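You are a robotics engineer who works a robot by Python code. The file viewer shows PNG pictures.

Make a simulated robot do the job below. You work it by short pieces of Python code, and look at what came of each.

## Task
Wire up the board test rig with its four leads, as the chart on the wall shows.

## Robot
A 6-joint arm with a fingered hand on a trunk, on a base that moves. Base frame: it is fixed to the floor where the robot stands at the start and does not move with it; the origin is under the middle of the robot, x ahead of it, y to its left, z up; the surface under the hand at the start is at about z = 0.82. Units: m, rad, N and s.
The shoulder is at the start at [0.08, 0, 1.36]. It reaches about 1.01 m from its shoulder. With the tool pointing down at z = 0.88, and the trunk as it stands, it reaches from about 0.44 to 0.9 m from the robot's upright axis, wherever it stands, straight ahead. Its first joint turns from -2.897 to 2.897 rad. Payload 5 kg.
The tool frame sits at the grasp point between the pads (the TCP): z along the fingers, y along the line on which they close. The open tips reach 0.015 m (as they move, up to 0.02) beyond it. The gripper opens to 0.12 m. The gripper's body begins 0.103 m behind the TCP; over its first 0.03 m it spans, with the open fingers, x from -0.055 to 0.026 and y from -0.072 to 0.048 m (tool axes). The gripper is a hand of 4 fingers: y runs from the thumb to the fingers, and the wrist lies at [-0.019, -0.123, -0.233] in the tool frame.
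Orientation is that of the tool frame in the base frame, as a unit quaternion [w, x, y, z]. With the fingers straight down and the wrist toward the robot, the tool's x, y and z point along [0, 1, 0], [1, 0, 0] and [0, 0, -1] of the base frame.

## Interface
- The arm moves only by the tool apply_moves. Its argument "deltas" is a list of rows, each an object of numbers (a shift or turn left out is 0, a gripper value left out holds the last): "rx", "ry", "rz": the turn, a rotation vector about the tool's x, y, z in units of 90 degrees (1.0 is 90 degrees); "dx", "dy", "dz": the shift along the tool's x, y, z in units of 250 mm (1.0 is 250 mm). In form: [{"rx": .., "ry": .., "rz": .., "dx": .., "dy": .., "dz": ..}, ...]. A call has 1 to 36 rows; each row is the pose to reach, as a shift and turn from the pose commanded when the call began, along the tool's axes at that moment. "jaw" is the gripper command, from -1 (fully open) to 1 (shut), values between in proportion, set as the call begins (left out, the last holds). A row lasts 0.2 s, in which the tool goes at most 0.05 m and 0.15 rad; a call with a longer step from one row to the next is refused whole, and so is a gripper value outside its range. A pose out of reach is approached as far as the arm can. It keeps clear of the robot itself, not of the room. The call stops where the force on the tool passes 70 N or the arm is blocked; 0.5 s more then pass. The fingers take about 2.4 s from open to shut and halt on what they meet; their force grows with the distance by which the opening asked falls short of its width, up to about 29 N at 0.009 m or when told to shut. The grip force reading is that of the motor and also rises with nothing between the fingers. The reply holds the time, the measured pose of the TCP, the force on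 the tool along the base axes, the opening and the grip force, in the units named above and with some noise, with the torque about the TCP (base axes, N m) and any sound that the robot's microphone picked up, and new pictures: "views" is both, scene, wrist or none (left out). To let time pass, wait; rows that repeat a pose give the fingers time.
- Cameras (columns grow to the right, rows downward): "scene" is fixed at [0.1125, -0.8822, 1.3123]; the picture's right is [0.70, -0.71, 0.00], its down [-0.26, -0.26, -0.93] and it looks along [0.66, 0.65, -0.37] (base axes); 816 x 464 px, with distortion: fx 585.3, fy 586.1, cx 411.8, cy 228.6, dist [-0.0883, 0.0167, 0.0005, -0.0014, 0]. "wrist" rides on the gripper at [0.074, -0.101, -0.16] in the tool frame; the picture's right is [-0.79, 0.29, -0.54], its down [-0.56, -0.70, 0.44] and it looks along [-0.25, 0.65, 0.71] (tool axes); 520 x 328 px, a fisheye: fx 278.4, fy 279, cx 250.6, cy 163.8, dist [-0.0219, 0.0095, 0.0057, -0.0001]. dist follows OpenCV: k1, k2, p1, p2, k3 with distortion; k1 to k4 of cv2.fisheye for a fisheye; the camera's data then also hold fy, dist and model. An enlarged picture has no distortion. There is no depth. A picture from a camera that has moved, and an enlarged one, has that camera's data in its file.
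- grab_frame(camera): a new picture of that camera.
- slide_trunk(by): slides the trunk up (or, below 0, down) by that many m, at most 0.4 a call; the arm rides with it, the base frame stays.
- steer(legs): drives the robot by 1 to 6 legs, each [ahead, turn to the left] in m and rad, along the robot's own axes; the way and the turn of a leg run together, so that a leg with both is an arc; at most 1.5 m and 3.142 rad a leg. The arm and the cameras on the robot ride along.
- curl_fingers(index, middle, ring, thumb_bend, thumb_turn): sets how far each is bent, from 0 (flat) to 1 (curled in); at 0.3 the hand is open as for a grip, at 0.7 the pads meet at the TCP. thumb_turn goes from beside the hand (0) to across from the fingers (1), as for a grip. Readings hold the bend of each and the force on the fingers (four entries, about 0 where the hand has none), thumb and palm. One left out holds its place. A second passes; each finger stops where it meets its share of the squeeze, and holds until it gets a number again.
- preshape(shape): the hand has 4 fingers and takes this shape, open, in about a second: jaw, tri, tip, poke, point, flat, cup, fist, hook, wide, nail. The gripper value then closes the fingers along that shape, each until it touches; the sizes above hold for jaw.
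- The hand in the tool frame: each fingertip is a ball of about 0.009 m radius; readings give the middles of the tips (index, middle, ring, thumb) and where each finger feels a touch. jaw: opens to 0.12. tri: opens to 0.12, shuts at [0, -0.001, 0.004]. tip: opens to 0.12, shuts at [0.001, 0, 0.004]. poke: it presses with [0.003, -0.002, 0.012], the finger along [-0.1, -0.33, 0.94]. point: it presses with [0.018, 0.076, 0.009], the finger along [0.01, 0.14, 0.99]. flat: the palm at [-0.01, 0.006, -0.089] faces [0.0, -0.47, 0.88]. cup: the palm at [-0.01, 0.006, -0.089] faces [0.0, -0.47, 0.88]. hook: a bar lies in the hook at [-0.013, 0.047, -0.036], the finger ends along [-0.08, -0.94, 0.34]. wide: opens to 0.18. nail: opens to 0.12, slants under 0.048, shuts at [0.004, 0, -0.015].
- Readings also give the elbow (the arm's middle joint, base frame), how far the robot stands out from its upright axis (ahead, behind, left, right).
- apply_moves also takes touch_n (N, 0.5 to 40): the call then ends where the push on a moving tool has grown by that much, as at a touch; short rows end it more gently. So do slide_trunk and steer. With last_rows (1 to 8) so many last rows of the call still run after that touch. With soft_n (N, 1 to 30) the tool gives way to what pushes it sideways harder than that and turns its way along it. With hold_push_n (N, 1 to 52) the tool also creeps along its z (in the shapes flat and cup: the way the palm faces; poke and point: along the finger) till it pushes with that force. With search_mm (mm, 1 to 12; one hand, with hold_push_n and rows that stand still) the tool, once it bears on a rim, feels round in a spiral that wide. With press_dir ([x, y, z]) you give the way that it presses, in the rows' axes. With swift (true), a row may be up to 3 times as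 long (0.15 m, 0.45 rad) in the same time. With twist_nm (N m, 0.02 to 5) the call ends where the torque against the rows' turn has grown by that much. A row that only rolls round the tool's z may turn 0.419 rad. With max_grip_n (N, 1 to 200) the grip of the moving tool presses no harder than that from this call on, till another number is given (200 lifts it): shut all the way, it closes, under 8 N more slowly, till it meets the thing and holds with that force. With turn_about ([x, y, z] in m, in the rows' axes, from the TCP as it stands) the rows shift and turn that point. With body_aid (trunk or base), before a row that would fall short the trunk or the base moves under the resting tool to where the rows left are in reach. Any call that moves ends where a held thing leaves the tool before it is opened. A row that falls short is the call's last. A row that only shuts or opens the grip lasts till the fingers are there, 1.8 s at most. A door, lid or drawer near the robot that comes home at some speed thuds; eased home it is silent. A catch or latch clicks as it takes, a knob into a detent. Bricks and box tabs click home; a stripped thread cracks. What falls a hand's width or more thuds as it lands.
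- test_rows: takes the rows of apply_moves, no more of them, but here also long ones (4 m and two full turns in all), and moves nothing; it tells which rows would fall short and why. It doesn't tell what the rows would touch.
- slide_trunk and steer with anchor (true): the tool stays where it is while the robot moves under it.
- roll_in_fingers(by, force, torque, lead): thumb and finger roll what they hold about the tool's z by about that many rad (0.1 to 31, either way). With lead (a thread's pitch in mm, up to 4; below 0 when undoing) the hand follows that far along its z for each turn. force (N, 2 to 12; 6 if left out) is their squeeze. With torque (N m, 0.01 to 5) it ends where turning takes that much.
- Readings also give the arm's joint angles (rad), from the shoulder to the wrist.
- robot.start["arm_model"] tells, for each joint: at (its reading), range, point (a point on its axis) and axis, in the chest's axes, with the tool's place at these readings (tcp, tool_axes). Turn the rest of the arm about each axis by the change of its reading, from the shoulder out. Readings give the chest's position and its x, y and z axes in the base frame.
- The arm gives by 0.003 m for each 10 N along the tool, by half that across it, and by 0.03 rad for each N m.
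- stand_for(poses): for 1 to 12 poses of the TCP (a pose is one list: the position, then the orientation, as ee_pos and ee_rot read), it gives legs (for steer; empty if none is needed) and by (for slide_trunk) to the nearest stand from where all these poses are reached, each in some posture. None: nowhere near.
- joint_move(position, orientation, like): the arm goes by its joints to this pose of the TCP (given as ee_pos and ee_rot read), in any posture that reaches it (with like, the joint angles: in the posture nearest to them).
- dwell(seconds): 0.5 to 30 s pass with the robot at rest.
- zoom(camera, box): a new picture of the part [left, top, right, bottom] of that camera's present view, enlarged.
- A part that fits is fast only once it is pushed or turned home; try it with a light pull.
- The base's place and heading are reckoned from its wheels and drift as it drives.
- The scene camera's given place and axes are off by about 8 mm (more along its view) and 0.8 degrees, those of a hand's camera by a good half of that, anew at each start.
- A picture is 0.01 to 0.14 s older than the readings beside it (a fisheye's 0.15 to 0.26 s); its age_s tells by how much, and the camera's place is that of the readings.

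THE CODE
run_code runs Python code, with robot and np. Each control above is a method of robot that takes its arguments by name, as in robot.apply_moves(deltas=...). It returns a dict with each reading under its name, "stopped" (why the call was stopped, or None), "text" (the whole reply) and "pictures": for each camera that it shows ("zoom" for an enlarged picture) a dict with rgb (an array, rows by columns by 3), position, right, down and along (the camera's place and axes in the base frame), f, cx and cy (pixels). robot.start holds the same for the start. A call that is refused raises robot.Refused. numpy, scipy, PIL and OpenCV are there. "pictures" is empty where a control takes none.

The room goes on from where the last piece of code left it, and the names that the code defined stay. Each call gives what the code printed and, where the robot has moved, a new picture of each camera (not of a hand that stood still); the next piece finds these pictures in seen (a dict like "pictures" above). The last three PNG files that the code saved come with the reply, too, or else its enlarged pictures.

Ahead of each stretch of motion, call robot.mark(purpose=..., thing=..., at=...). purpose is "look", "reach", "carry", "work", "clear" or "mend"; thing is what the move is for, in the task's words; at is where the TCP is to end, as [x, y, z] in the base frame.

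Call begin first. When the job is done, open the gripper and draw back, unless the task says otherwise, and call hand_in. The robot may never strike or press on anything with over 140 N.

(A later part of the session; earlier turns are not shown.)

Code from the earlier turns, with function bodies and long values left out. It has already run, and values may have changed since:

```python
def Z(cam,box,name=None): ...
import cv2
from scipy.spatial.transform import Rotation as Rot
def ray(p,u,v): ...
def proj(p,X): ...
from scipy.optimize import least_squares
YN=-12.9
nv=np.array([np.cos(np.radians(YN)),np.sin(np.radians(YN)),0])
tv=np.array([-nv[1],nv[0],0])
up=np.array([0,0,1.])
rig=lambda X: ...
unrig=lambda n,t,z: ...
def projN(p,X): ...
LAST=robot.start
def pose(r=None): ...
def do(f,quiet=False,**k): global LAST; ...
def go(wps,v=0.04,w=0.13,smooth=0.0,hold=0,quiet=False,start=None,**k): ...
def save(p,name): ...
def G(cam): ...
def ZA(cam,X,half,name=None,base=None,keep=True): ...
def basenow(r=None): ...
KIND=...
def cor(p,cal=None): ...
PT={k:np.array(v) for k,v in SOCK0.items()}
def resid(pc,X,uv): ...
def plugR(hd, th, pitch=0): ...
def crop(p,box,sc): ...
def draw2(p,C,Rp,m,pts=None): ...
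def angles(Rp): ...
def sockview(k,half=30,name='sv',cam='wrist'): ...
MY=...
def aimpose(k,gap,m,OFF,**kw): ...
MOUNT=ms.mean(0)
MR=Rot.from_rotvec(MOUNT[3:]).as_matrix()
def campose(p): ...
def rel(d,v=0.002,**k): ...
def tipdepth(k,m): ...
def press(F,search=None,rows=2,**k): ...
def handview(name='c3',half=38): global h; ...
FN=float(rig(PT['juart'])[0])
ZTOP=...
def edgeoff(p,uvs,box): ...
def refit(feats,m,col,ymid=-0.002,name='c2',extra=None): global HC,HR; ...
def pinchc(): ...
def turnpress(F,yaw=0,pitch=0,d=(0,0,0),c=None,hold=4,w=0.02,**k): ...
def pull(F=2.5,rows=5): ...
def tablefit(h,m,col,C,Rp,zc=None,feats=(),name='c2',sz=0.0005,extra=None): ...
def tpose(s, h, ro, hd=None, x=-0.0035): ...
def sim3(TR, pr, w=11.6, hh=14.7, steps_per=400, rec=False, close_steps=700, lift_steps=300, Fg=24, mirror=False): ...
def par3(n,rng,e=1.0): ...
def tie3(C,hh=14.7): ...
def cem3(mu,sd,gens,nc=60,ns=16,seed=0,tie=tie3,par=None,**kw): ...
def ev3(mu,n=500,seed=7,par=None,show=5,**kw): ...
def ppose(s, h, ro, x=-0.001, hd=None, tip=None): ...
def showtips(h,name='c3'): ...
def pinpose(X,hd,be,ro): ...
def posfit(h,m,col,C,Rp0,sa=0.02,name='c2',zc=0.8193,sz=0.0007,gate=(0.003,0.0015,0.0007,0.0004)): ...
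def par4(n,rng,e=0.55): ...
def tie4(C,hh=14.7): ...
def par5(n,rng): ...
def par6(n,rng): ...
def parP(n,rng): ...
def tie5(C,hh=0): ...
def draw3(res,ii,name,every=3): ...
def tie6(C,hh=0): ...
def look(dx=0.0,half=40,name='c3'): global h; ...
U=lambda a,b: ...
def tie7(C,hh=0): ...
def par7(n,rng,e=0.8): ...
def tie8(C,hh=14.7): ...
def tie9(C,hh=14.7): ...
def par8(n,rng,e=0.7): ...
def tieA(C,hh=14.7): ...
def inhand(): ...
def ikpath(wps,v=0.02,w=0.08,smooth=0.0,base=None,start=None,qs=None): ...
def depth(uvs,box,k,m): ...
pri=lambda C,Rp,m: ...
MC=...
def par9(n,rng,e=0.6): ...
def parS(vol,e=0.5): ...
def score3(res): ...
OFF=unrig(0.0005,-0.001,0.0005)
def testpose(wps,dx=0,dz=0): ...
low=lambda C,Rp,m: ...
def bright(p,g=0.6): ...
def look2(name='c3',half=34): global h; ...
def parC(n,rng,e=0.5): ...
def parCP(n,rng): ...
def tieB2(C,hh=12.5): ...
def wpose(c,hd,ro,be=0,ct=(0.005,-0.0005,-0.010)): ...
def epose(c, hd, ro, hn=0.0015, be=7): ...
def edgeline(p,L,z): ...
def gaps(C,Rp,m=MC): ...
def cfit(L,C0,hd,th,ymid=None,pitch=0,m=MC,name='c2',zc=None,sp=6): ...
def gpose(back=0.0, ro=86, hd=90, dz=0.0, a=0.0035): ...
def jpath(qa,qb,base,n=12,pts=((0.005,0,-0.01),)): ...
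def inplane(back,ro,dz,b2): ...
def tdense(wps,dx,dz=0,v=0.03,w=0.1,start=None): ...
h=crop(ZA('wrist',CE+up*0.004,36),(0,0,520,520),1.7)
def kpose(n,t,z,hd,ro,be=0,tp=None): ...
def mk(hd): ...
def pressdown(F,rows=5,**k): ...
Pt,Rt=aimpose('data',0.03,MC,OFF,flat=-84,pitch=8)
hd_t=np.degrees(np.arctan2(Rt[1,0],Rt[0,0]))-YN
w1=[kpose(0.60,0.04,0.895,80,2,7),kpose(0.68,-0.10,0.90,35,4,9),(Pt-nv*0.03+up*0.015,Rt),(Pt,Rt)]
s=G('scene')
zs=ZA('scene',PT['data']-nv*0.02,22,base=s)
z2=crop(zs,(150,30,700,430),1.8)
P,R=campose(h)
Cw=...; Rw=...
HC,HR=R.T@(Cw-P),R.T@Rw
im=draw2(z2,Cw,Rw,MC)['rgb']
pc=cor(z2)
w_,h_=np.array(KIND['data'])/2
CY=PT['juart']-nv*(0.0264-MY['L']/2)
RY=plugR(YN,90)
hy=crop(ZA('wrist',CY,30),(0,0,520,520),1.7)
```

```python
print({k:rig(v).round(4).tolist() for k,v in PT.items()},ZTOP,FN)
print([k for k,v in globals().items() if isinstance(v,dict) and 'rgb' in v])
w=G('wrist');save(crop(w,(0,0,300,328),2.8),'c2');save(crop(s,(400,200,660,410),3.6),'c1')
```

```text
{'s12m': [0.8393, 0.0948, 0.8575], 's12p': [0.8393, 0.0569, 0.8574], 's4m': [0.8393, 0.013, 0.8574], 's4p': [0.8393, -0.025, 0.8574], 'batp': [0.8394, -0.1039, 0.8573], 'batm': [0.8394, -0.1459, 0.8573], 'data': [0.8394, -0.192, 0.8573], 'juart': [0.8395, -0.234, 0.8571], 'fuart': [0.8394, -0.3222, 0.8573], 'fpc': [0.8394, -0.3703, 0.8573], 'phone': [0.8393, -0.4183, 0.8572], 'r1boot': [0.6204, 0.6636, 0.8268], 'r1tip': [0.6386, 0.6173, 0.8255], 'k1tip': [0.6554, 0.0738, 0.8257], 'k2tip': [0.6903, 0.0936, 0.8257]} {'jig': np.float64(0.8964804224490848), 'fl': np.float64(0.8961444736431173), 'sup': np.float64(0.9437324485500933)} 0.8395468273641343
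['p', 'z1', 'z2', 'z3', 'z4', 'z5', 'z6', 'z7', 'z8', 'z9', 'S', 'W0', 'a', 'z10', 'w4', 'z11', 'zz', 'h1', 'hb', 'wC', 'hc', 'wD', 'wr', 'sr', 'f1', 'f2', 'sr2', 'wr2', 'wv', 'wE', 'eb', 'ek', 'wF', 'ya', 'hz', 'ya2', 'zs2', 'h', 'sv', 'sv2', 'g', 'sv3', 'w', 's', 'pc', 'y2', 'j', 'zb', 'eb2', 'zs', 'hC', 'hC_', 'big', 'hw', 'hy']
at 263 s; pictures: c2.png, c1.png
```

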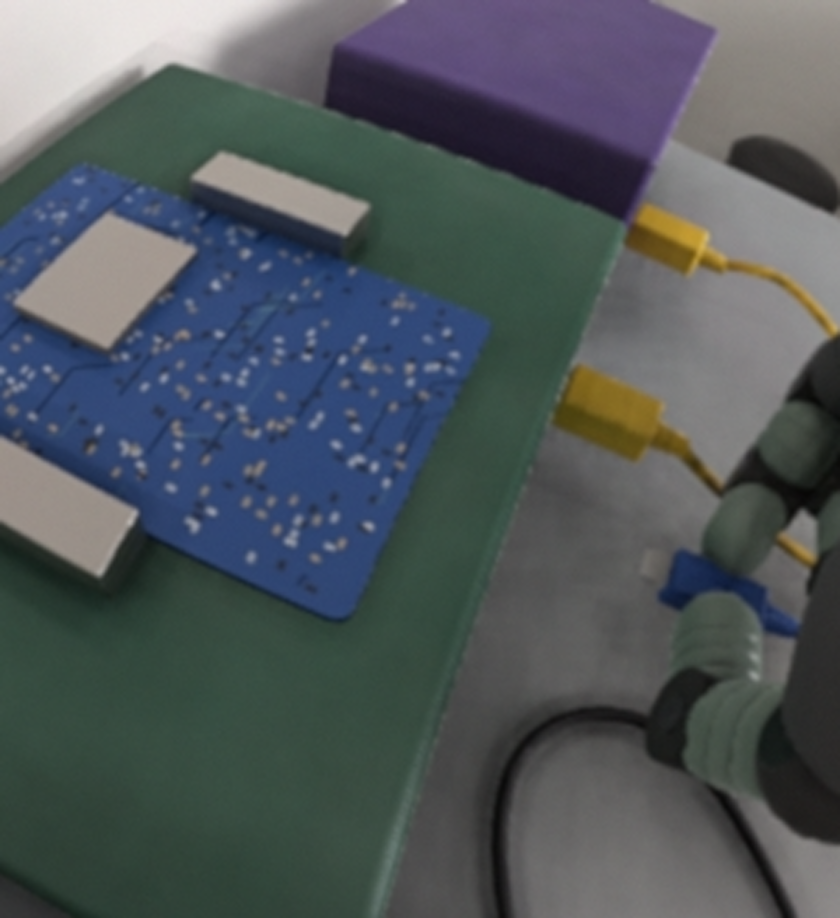

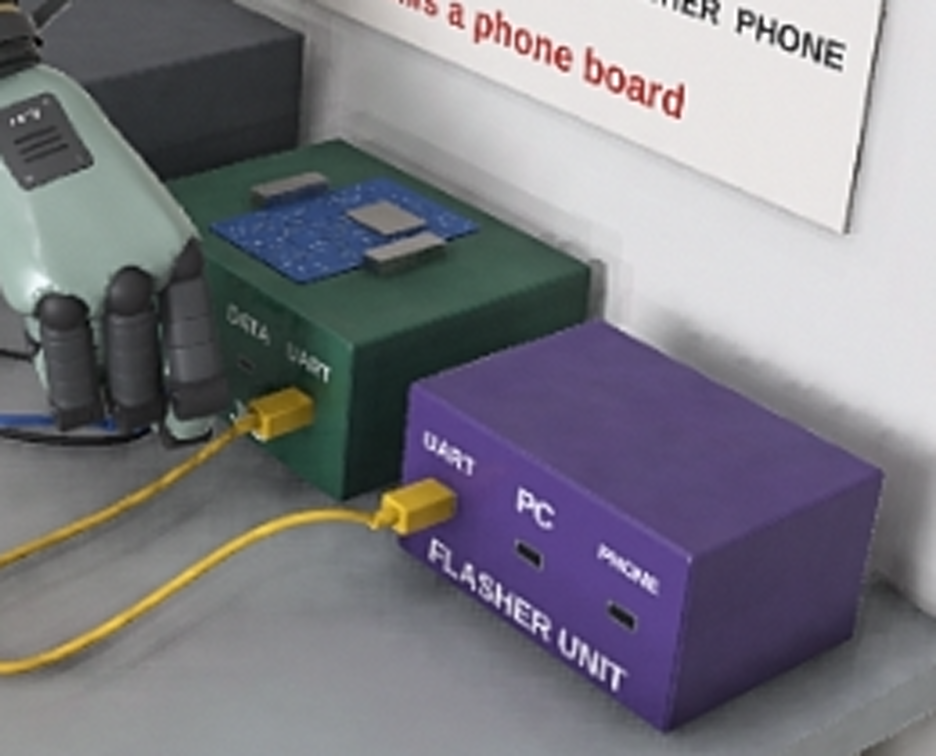

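```python
def Zc(cam,box):
    p=Z(cam,box);p['cam']=cam;return p
sA=crop(Zc('scene',[452,238,542,300]),(0,0,816,464),1.5);save(sA,'c1');print(sA['rgb'].shape)
wA=Zc('wrist',[0,40,150,215]);print(wA['rgb'].shape);wA=crop(wA,(0,0,wA['rgb'].shape[1],wA['rgb'].shape[0]),2.2);save(wA,'c2')
wB=Zc('wrist',[190,50,280,175]);wB=crop(wB,(0,0,wB['rgb'].shape[1],wB['rgb'].shape[0]),2.0);save(wB,'c3')
```

```text
(688, 1224, 3)
(520, 520, 3)
at 263 s; pictures: c1.png, c2.png, c3.png
```

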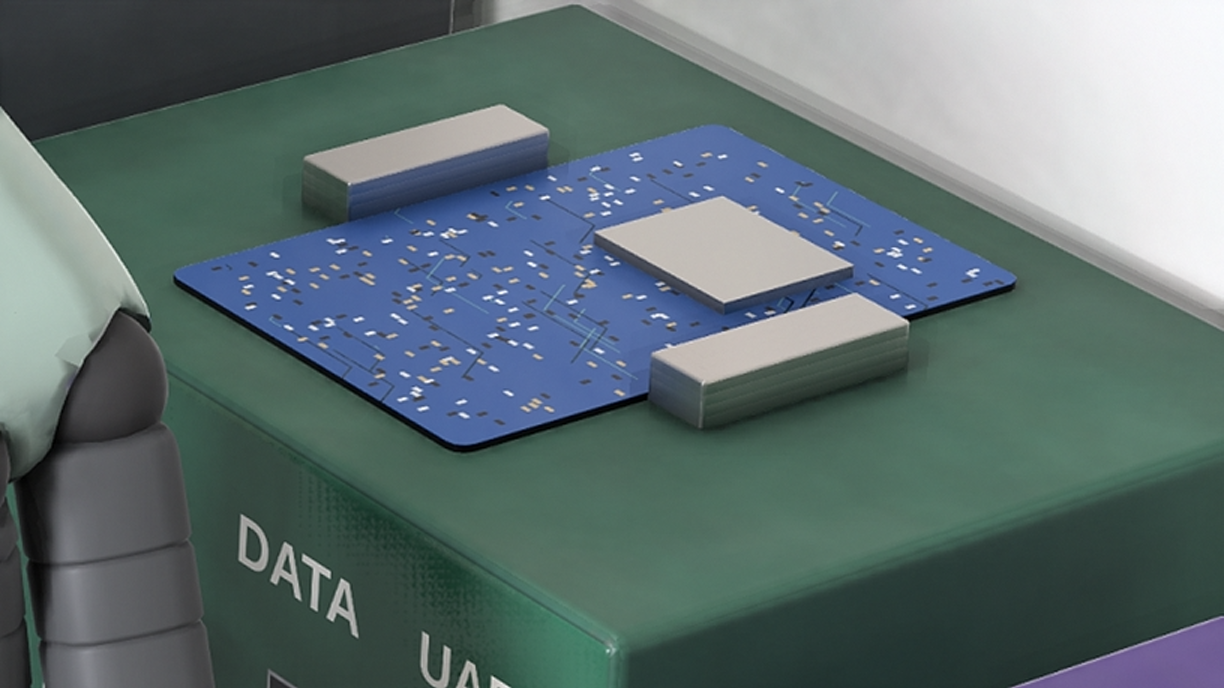

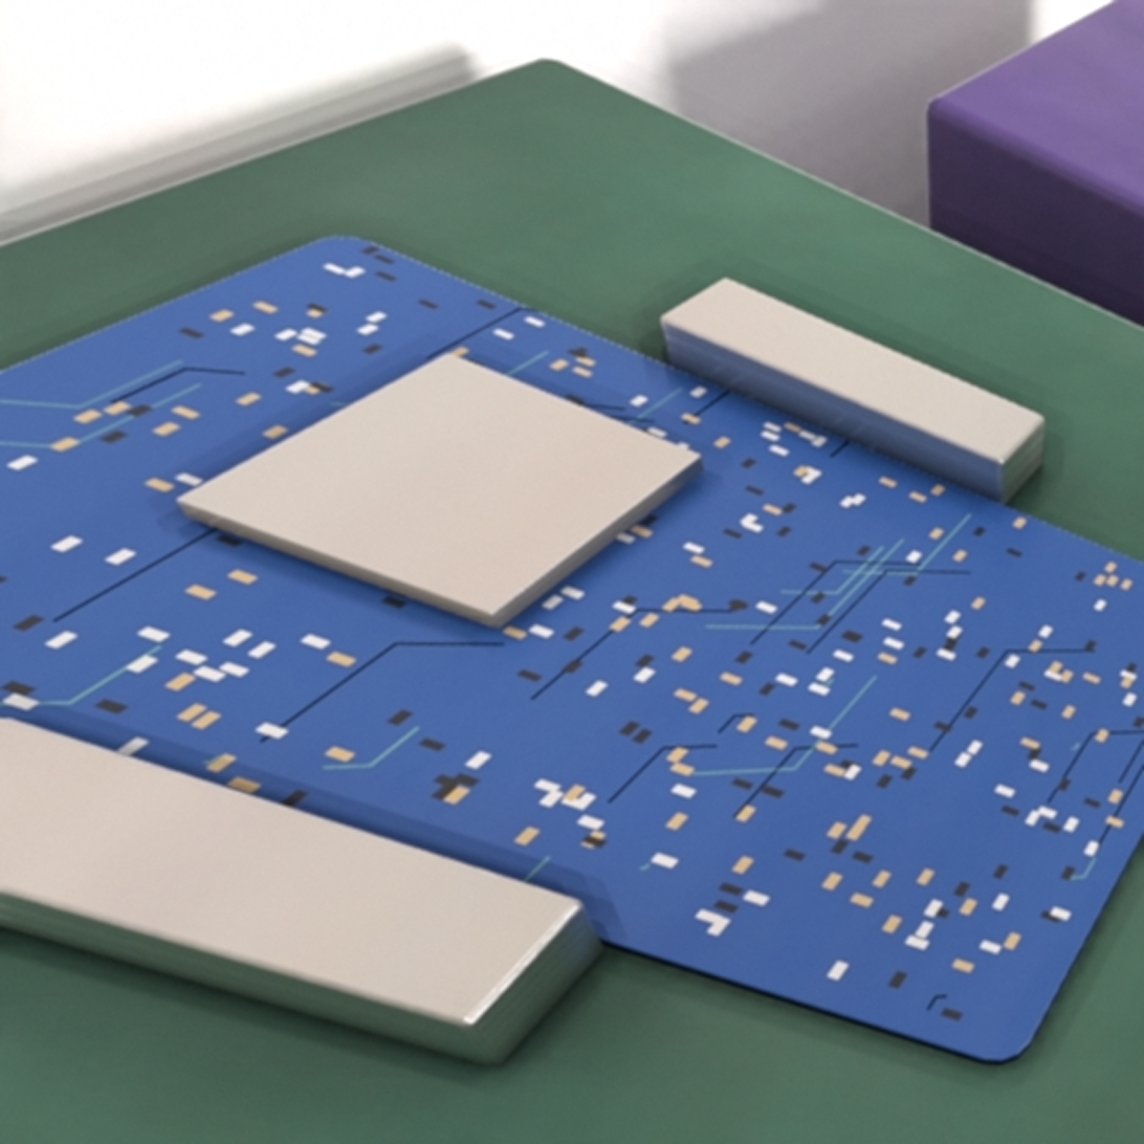

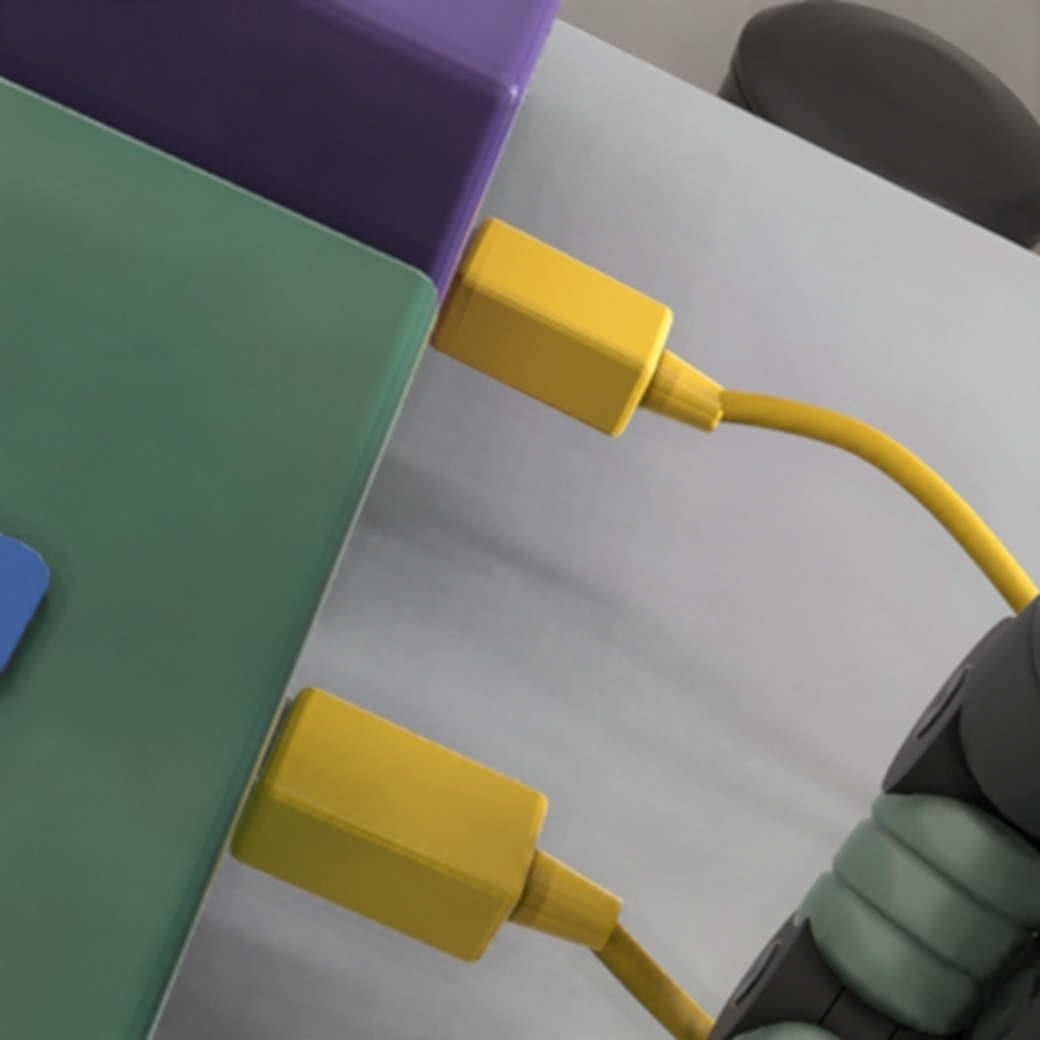

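```python
def meanpose(ps):
    Ps=[campose(p) for p in ps];P=np.mean([x[0] for x in Ps],0);R=Rot.from_matrix(np.array([x[1] for x in Ps])).mean().as_matrix();return P,R
def setpose(p,P,R):
    q=dict(p);q['position']=P+R@MOUNT[:3];M=R@MR;q['right'],q['down'],q['along']=M.T;q['cam']='wrist';return q
ws=[h,hy,wA,wB,w,G('wrist'),G('wrist')];Pm,Rm=meanpose(ws)
print('pose scatter',np.std([rig(campose(p)[0]) for p in ws],0)*1000,np.degrees(np.std([Rot.from_matrix(campose(p)[1]@Rm.T).as_rotvec() for p in ws],0)))
M_=[(sA,(595,232),wA,(493,614)),(sA,(722,196),wA,(177,501)),(sA,(853,267),wA,(451,353)),(sA,(724,303),wA,(701,456)),
    (sA,(303,158),wA,(469,1023)),(sA,(349,184),wA,(580,902)),(sA,(651,353),wA,(1001,461)),(sA,(702,383),wA,(1044,417)),(sA,(909,321),wA,(726,277)),(sA,(855,292),wA,(661,319)),
    (sA,(618,648),wB,(428,282)),(z2,(495,447),wB,(506,897)),(z2,(600,524),wB,(545,795)),(z2,(738,369),wB,(262,783)),(z2,(836,436),wB,(306,689)),(z2,(851,438),hy,(247,271))]
def bundle(M_,Pm,Rm,face=(),sr=0.003,c=None,known=()):
    c=Pm if c is None else c
    def tri(x):
        Q=Rot.from_rotvec(x[3:]).as_matrix();P=c+x[:3]+Q@(Pm-c);R=Q@Rm;out=[];Xs=[]
        for i,(ps,us,pw,uw) in enumerate(M_):
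            o1,d1=ray(cor(ps),*us);o2,d2=ray(cor(setpose(pw,P,R)),*uw);d1=d1/np.linalg.norm(d1);d2=d2/np.linalg.norm(d2)
            n_=np.cross(d1,d2);l=np.linalg.lstsq(np.c_[d1,-d2],o2-o1,rcond=None)[0];X=(o1+d1*l[0]+o2+d2*l[1])/2;Xs.append(X)
            out.append((o2-o1)@n_/np.linalg.norm(n_)/0.00025)
            if i in face: out.append((X@nv-FN)/0.0002)
        for X,pw,uw,sg in known: out+=list(resid(cor(setpose(pw,P,R)),X,uw)/sg)
        return np.r_[out,x[:3]/0.005,x[3:]/sr],np.array(Xs),P,R
    s_=least_squares(lambda x:tri(x)[0],np.zeros(6),x_scale=[.001]*3+[.003]*3);f,Xs,P,R=tri(s_.x);sd=np.sqrt(np.diag(np.linalg.inv(s_.jac.T@s_.jac)))
    print('off(rig) mm',(rig(s_.x[:3])*1000).round(2),'rot deg',np.degrees(rig(s_.x[3:])).round(2),'sd',(sd[:3]*1000).round(2),'res',f[:-6].round(1));return s_.x,Xs,P,R
x_,Xs,Pb,Rb_=bundle(M_,Pm,Rm,face=(15,))
print(np.array([rig(X) for X in Xs]).round(4))
```

```text
pose scatter [0. 0. 0.] [0. 0. 0.]
off(rig) mm [-0.96 -4.53  0.02] rot deg [-0.12 -0.11  0.09] sd [0.28 0.42 0.39] res [ 0.8  0.  -1.2  0.4 -0.1 -0.8 -0.1 -0.6 -0.2  0.9 -1.4 -2.4  0.1 -0.4  0.5  4.5  0. ]
[[ 0.9188 -0.162   0.901 ]
 [ 0.9447 -0.1618  0.9009]
 [ 0.9445 -0.1919  0.9009]
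 [ 0.9188 -0.1917  0.9009]
 [ 0.8917 -0.1243  0.9053]
 [ 0.8919 -0.1357  0.9053]
 [ 0.892  -0.206   0.9053]
 [ 0.8919 -0.2173  0.9053]
 [ 0.9315 -0.2176  0.9054]
 [ 0.9315 -0.2058  0.9053]
 [ 0.8412 -0.2594  0.8958]
 [ 0.8143 -0.2262  0.8618]
 [ 0.8135 -0.2407  0.8618]
 [ 0.8385 -0.2275  0.8625]
 [ 0.8381 -0.2407  0.8627]
 [ 0.8396 -0.2402  0.8616]]
at 263 s; pictures: none, as the robot has not moved
```

```python
x_,Xs,Pb,Rb_=bundle(M_[:15],Pm,Rm,known=[(PT['juart']-nv*0.0135+up*0.0054+tv*0.0069*i+nv*0.0125*j,wB,uv,0.0005) for i,j,uv in ((1,-1,(506,897)),(-1,-1,(545,795)),(1,1,(262,783)),(-1,1,(306,689)))])
LM=dict(zip(['chipLF','chipLB','chipRB','chipRF','lcLF','lcRF','rcLF','rcRF','rcRB','rcLB','jigRF','y1LR','y1RR','y1LF','y1RF'],Xs))
Z0=np.zeros(3)
t1=aimpose('data',0.018,MC,Z0,flat=-83,pitch=0,dz=0.0005);t2=aimpose('data',0.004,MC,Z0,flat=-83,pitch=0)
robot.mark(purpose='carry',thing='small blue plug to JIG DATA',at=[float(x) for x in t2[0]])
r=go([t1],v=0.006,w=0.05,start=(Pb,Rb_))
r=go([t2],v=0.003,start=t1,touch_n=2.5,hold=1);cur=t2
print(LAST['finger forces'],LAST['touch'])
w=G('wrist');save(crop(w,(0,0,520,328),2),'c2');s=G('scene');zs=ZA('scene',PT['data']-nv*0.015,24,base=s);save(zs,'c1')
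```

```text
off(rig) mm [-1.31 -4.47  0.44] rot deg [-0.05 -0.04  0.1 ] sd [0.21 0.37 0.37] res [ 0.8 -0.  -1.1  0.4 -0.  -0.7 -0.1 -0.5 -0.1  0.9 -1.2 -1.7  0.8  0.3  1.1  1.8 -1.1 -0.4 -1.2 -0.9  0.7 -1.7 -0.4]
t 264.9 stop None rig [ 0.801  -0.1884  0.8462] F(rig) [-0.7 -0.5 -0.6] M [-0.01, 0.01, -0.02] open 0.0081 grip 14.3 q [0.349, 0.693, 0.0, 1.054, -0.737, -1.625, 1.489]
   > touch: [[0.0022, 0.006, -0.0106], -, -, [0.0013, -0.0076, -0.0128]]
   > joints allow a turn about the tool's z of: [0.524, -2.967]
t 266.6 stop stopped in row 6: the force on the tool changed by as much as was asked; the commanded pose now lies on the row's line, as far along as the tool got rig [ 0.8085 -0.1884  0.8473] F(rig) [-0.2 -0.1  0.2] M [-0.04, 0.0, -0.02] open 0.0081 grip 13.6 q [0.346, 0.723, 0.0, 1.002, -0.737, -1.607, 1.508]
   > touch: [[0.0024, 0.0061, -0.0114], -, -, [0.0004, -0.0068, -0.0113]]
   > joints allow a turn about the tool's z of: [0.524, -2.967]
   > stopped in row 6: the force on the tool changed by as much as was asked; the commanded pose now lies on the row's line, as far along as the tool got
[12.4, 0.0, 0.0, 0.0, 11.7, 0.0] [[0.0024, 0.0061, -0.0114], None, None, [0.0004, -0.0068, -0.0113]]
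at 267 s; pictures: scene, wrist, c2.png, c1.png
```

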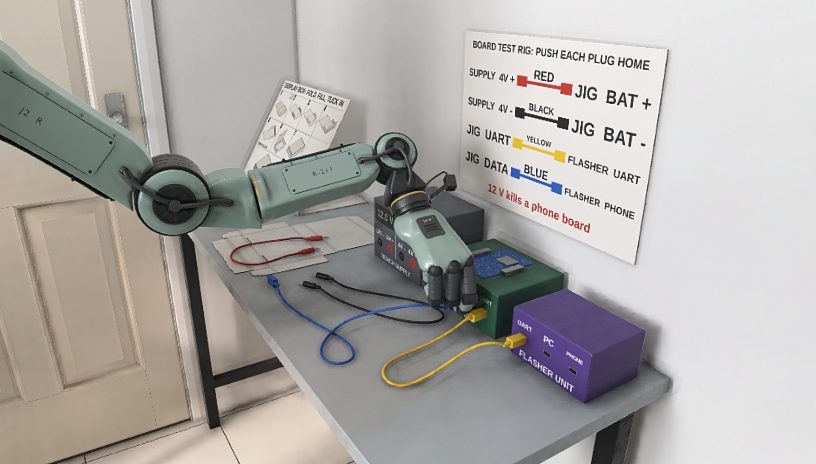

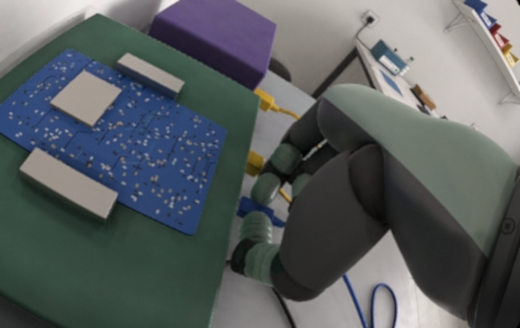

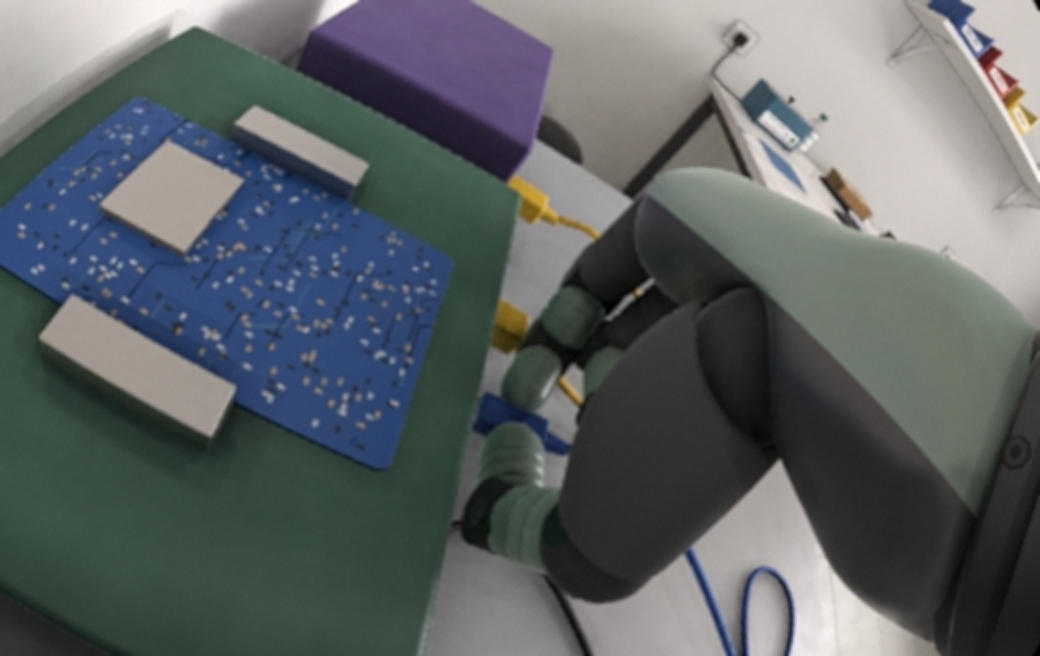

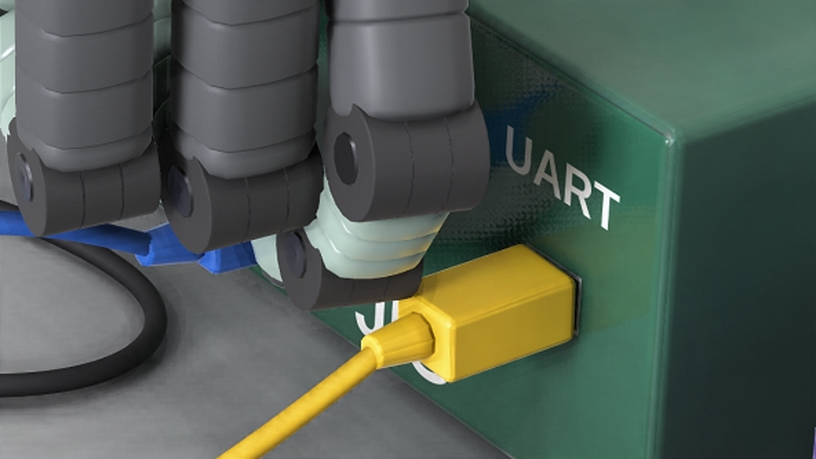

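```python
P,R=pose();Kn=P+R@np.array([0.005,0.028,-0.019])
sK=crop(ZA('scene',Kn+unrig(0,-0.004,0),12,base=s),(0,0,816,459),1.4);save(sK,'c1')
wK=crop(ZA('wrist',Kn,34),(0,0,520,520),1.7);save(bright(wK),'c2')
wA2=Zc('wrist',[15,50,190,225]);wA2=crop(wA2,(0,0,520,520),2.2);save(wA2,'c3')
```

```text
at 267 s; pictures: c1.png, c2.png, c3.png
```

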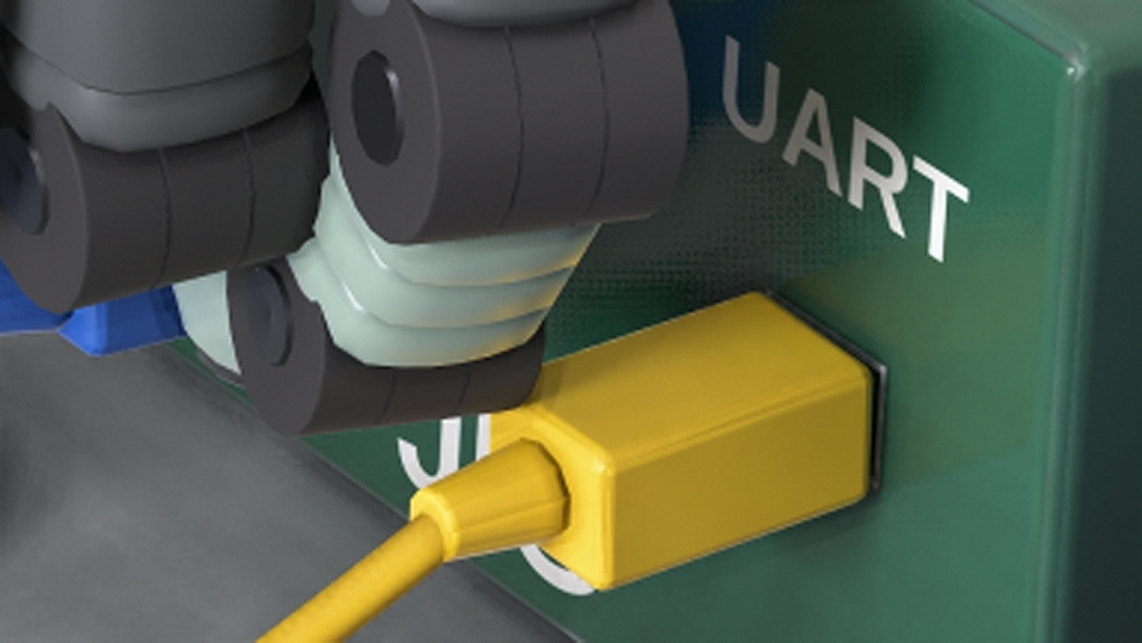

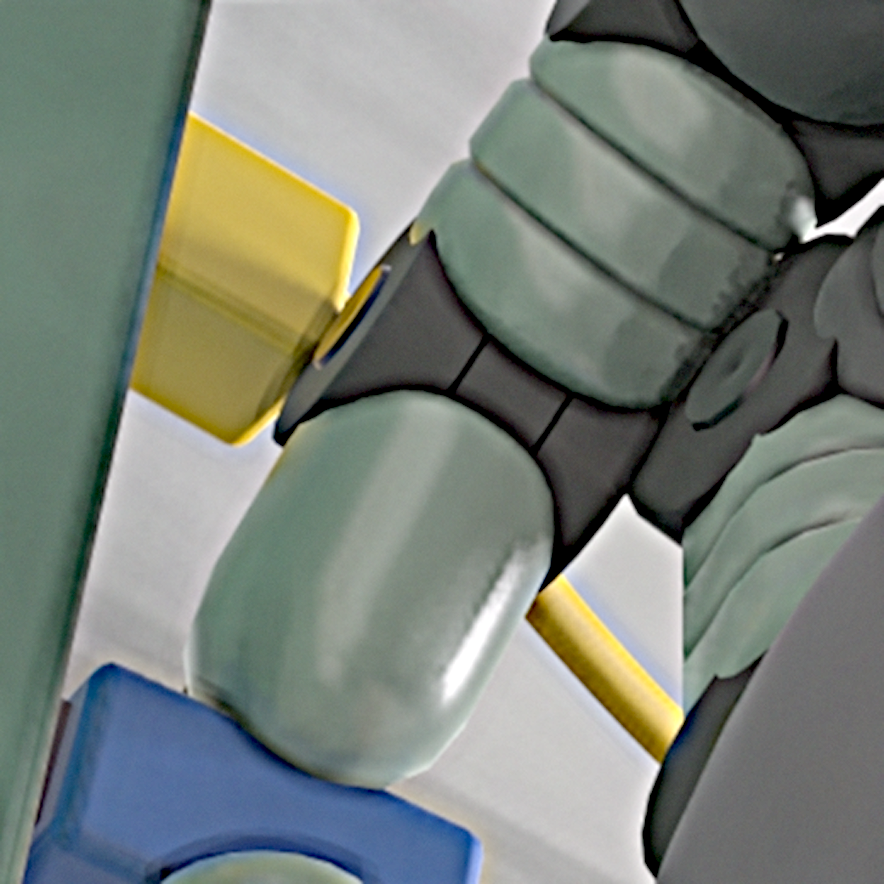

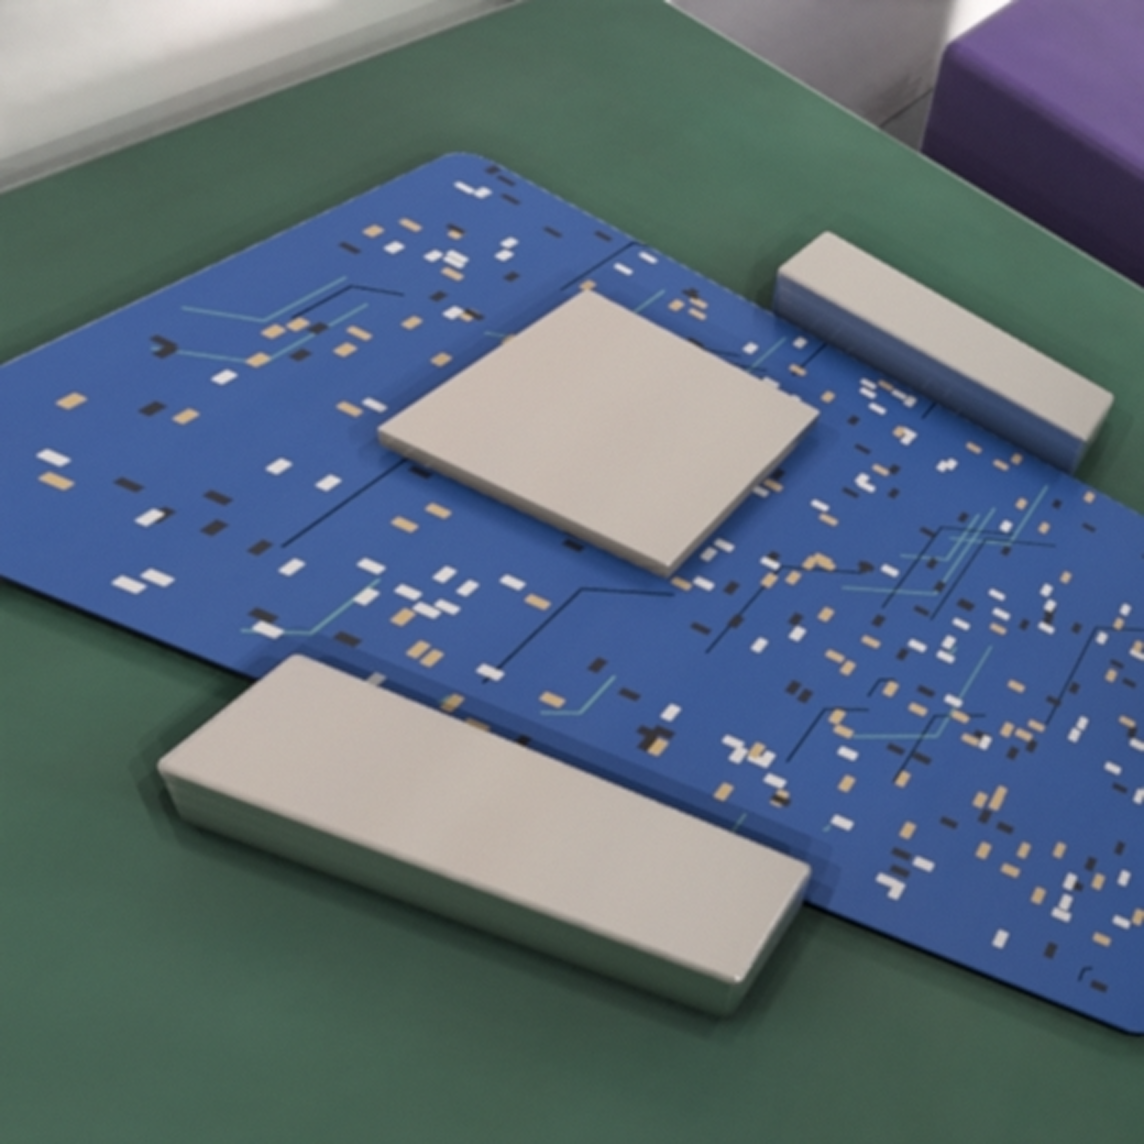

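```python
def pnp(L,pw=None,sr=0.003):
    # L: list of (landmark name or point, picture, uv); true tool pose
    Pm,Rm=campose(L[0][1])
    def PR(x): return Pm+x[:3],Rot.from_rotvec(x[3:]).as_matrix()@Rm
    def f(x):
        P,R=PR(x);return np.r_[np.concatenate([resid(cor(setpose(p,P,R)),LM[k] if isinstance(k,str) else k,uv)/0.0002 for k,p,uv in L]),x[:3]/0.005,x[3:]/sr]
    s_=least_squares(f,np.zeros(6),x_scale=[.001]*3+[.003]*3);sd=np.sqrt(np.diag(np.linalg.inv(s_.jac.T@s_.jac)))
    print('off(rig) mm',(rig(s_.x[:3])*1000).round(2),'rot',np.degrees(rig(s_.x[3:])).round(2),'sd',(sd[:3]*1000).round(2),'res',s_.fun[:-6].round(1));return PR(s_.x)
Pb,Rb_=pnp([('chipLF',wA2,(667,567)),('chipLB',wA2,(378,430)),('chipRB',wA2,(587,290)),('chipRF',wA2,(820,411)),('lcLF',wA2,(738,981)),('lcRF',wA2,(811,868)),('rcLF',wA2,(1087,440)),('rcRF',wA2,(1113,397)),('rcRB',wA2,(827,231)),('rcLB',wA2,(778,269)),('y1RR',wK,(354,211)),('y1LR',wK,(303,338))])
tipp=lambda P,R,m=MC:rig(P+R@(HC+HR[:,0]*(m['L']/2+m['sL'])))
print('tip rel socket',(tipp(Pb,Rb_)-rig(PT['data']))*1000,angles(Rb_@HR))
o1,d1=ray(cor(sK),262,316);o2,d2=ray(cor(setpose(wK,Pb,Rb_)),350,316)
l=np.linalg.lstsq(np.c_[d1,-d2,Rb_[:,0]],o2-o1,rcond=None)[0];A_=o1+d1*l[0];B_=o2+d2*l[1];K_=(A_+B_)/2
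print('len',l[2],'centre tool',Rb_.T@(K_-Pb)*1000,'rel y1 rear top left',(rig(K_)-np.array([0.813,-0.234+0.0073,0.8571+0.0058]))*1000)
print('px/mm',cor(sK)['f']/np.linalg.norm(A_-o1)/1000)
o3,d3=ray(cor(sK),375,107);print('PIP pin ray at x=-3mm',[Rb_.T@(o3+d3*u-Pb)*1000 for u in [( (Pb+Rb_[:,0]*(-0.003)-o3)@Rb_[:,0])/(d3@Rb_[:,0])]])
```

```text
off(rig) mm [-0.11 -4.29  0.13] rot [ 0.22  0.03 -0.17] sd [0.09 0.21 0.22] res [ 0.6 -1.1  0.2  0.4  1.  -0.1 -0.7  0.6  0.8 -0.1  0.  -0.5 -1.9 -0.6 -0.2 -0.8  0.1 -0.5 -0.   0.5 -1.8 -3.3  2.4  5.3]
tip rel socket [-8.5385  1.4599  1.6723] yaw(rig) -0.0 pitch 0.1 left side up 6.7
len 0.01963813272990449 centre tool [  2.9057  30.7704 -20.0389] rel y1 rear top left [-6.6402  5.821   7.1363]
px/mm 13.237854928585168
PIP pin ray at x=-3mm [array([ -3.    ,  43.6034, -41.2093])]
at 267 s; pictures: none, as the robot has not moved
```

```python
t1=aimpose('data',0.0095,MC,Z0,flat=-78.5,pitch=0,dz=0.0005,dt=0.0003);t2=aimpose('data',0.0025,MC,Z0,flat=-78.5,pitch=0)
r=go([t1],v=0.002,w=0.03,start=(Pb,Rb_))
r=go([t2],v=0.002,start=t1,touch_n=2.5,hold=1);cur=t2
print(LAST['finger forces'],LAST['touch'])
def lmview(name='c3'):
    global wA2
    P,R=pose();w=G('wrist');uv=np.array([proj(w,LM[k]-unrig(-0.0005,-0.0044,0)) for k in ('chipLB','chipRB','lcLF','rcRF','rcRB','lcRF')]);c=(uv.min(0)+uv.max(0))/2;hf=(uv.max(0)-uv.min(0)).max()/2+8
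    wA2=crop(Zc('wrist',[int(max(0,c[0]-hf)),int(max(0,c[1]-hf)),int(c[0]+hf),int(c[1]+hf)]),(0,0,520,520),2.2);save(wA2,name)
lmview()
s=G('scene');sK=crop(ZA('scene',PT['data']+unrig(-0.015,-0.02,0.008),16,base=s),(0,0,816,459),1.3);save(sK,'c1')
handview('c2',34)
```

```text
t 267.8 stop None rig [ 0.8073 -0.1916  0.8469] F(rig) [0.3 1.3 0.1] M [-0.01, 0.0, -0.01] open 0.0081 grip 14.5 q [0.323, 0.714, 0.0, 0.974, -0.822, -1.587, 1.546]
   > touch: [[0.0014, 0.0061, -0.0116], -, -, [0.0008, -0.007, -0.0116]]
   > joints allow a turn about the tool's z of: [0.349, -2.967]
t 269.4 stop stopped in row 5: the force on the tool changed by as much as was asked; the commanded pose now lies on the row's line, as far along as the tool got rig [ 0.8095 -0.1899  0.846 ] F(rig) [-0.4  0.1  0.5] M [-0.02, 0.0, -0.01] open 0.0081 grip 13.7 q [0.323, 0.724, 0.0, 0.958, -0.822, -1.583, 1.552]
   > touch: [[0.0019, 0.0058, -0.0112], -, -, [0.0012, -0.0069, -0.0126]]
   > joints allow a turn about the tool's z of: [0.349, -2.967]
   > stopped in row 5: the force on the tool changed by as much as was asked; the commanded pose now lies on the row's line, as far along as the tool got
[12.2, 0.0, 0.0, 0.1, 11.7, 0.0] [[0.0019, 0.0058, -0.0112], None, None, [0.0012, -0.0069, -0.0126]]
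at 269 s; pictures: scene, wrist, c3.png, c1.png, c2.png
```

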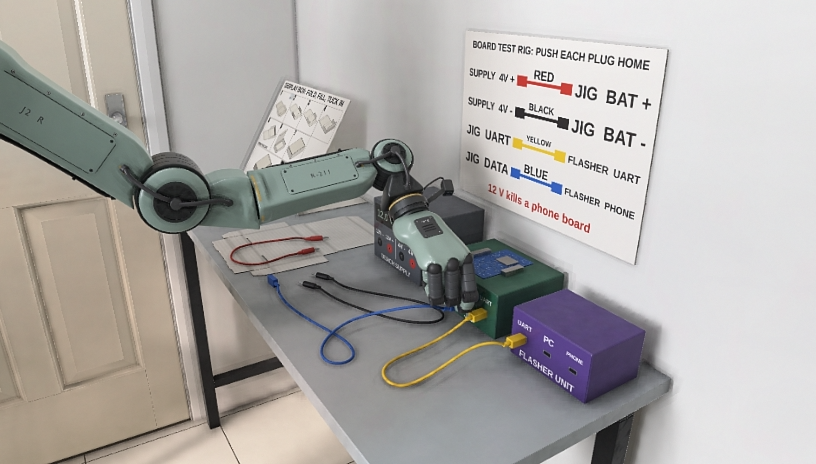

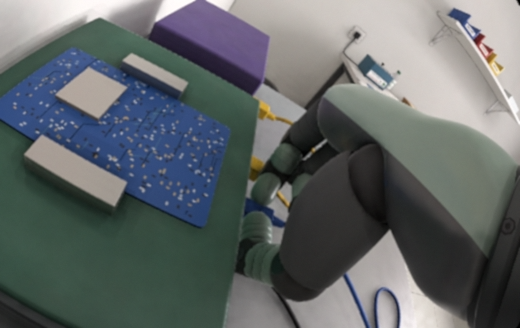

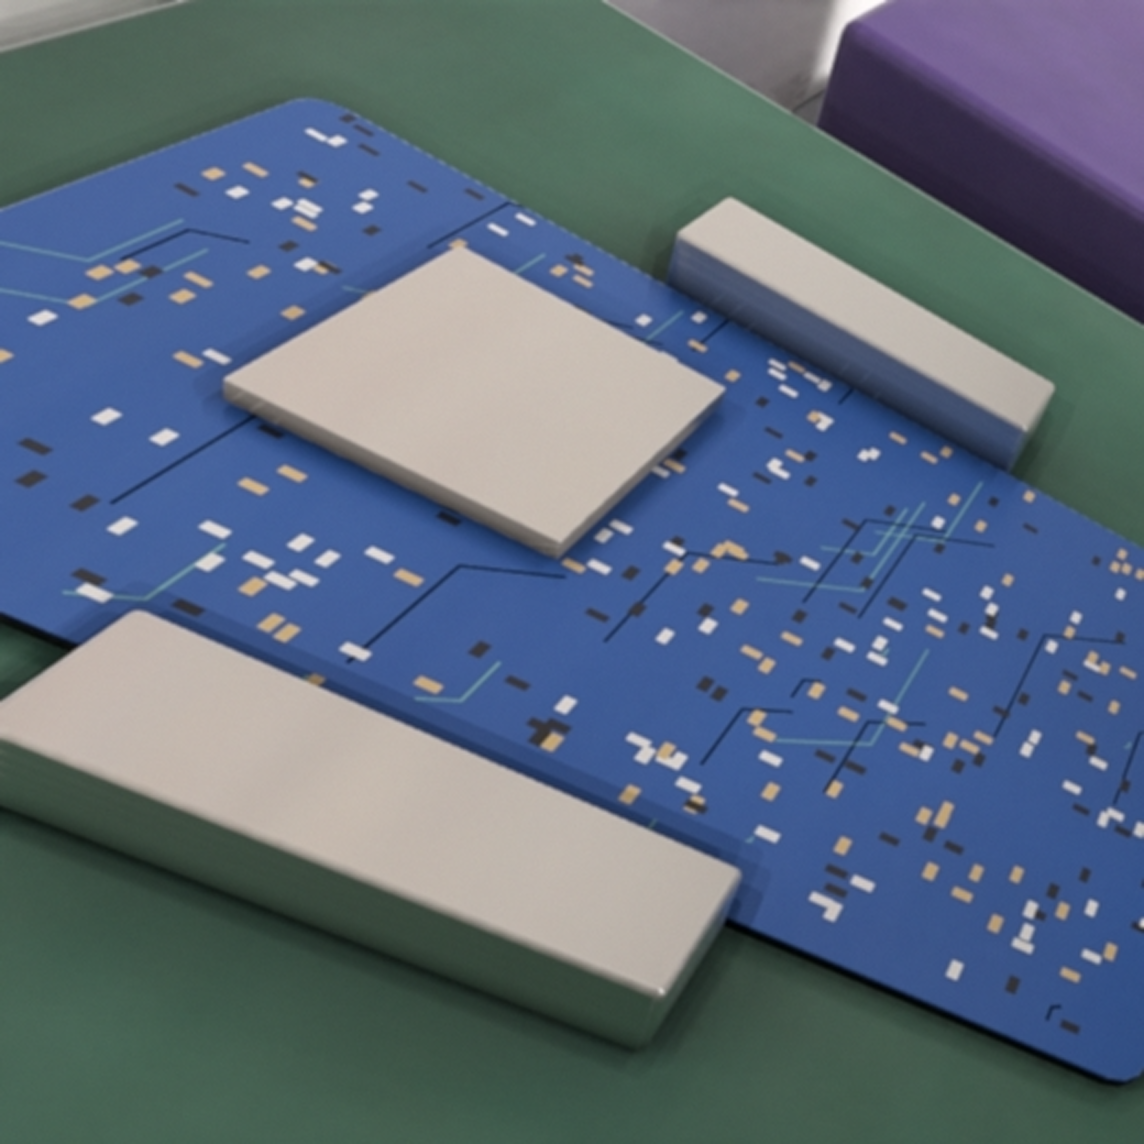

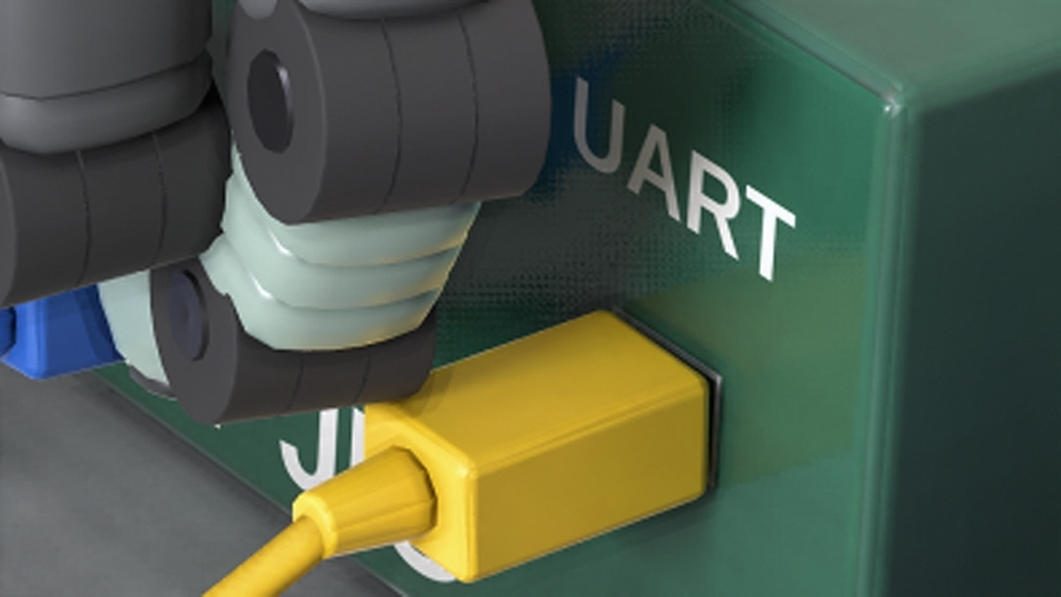

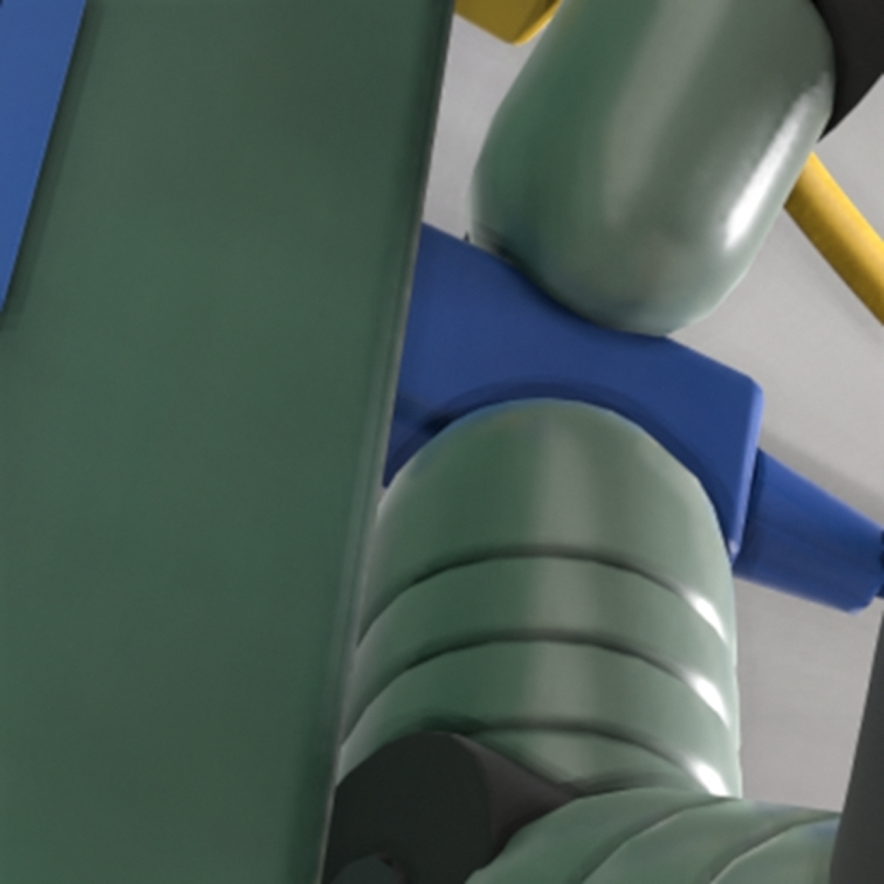

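```python
Pb,Rb_=pnp([('chipLF',wA2,(559,542)),('chipLB',wA2,(223,380)),('chipRB',wA2,(457,247)),('chipRF',wA2,(726,389)),('lcLF',wA2,(661,994)),('lcRF',wA2,(742,871)),('rcLF',wA2,(1025,430)),('rcRF',wA2,(1055,385)),('rcRB',wA2,(729,197)),('rcLB',wA2,(677,233))])
print('tip rel socket',(tipp(Pb,Rb_)-rig(PT['data']))*1000,angles(Rb_@HR))
KT=np.array([0.0029,0.0308,-0.020]);Y1E=np.array([0.8135,-0.2267,0.8625])
print('knuckle rel y1 edge',(rig(Pb+Rb_@KT)-Y1E)*1000)
pc=cor(sK);im=sK['rgb'].copy()
for dx_ in (-0.0098,0,0.0098):
    a_=np.linspace(0,2*np.pi,40);X=Pb+(np.c_[np.full(40,KT[0]+dx_),KT[1]+0.009*np.cos(a_),KT[2]+0.009*np.sin(a_)])@Rb_.T
    cv2.polylines(im,[projN(pc,X).astype(np.int32)],True,(255,255,0),1)
im=draw2({**sK,'rgb':im},Pb+Rb_@HC,Rb_@HR,MC)['rgb'];im=draw2({**sK,'rgb':im},CY,RY,MY)['rgb'];save(dict(rgb=im),'c1')
wT=crop(Zc('wrist',[200,170,340,320]),(0,0,520,520),1.8);save(bright(wT),'c2')
```

```text
off(rig) mm [-0.11 -4.01 -1.34] rot [-0.05 -0.05 -0.05] sd [0.16 0.44 0.38] res [-0.  -0.1 -0.3  0.3  1.5 -0.3 -0.8  0.   0.5  0.3 -0.6  0.1  0.1 -0.7 -0.5  0.6  0.4 -0.4 -0.1  0.3]
tip rel socket [-6.7604 -0.9617 -0.1159] yaw(rig) 0.1 pitch -0.0 left side up 11.8
knuckle rel y1 edge [-5.2875  4.4332  8.4391]
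at 269 s; pictures: c1.png, c2.png
```

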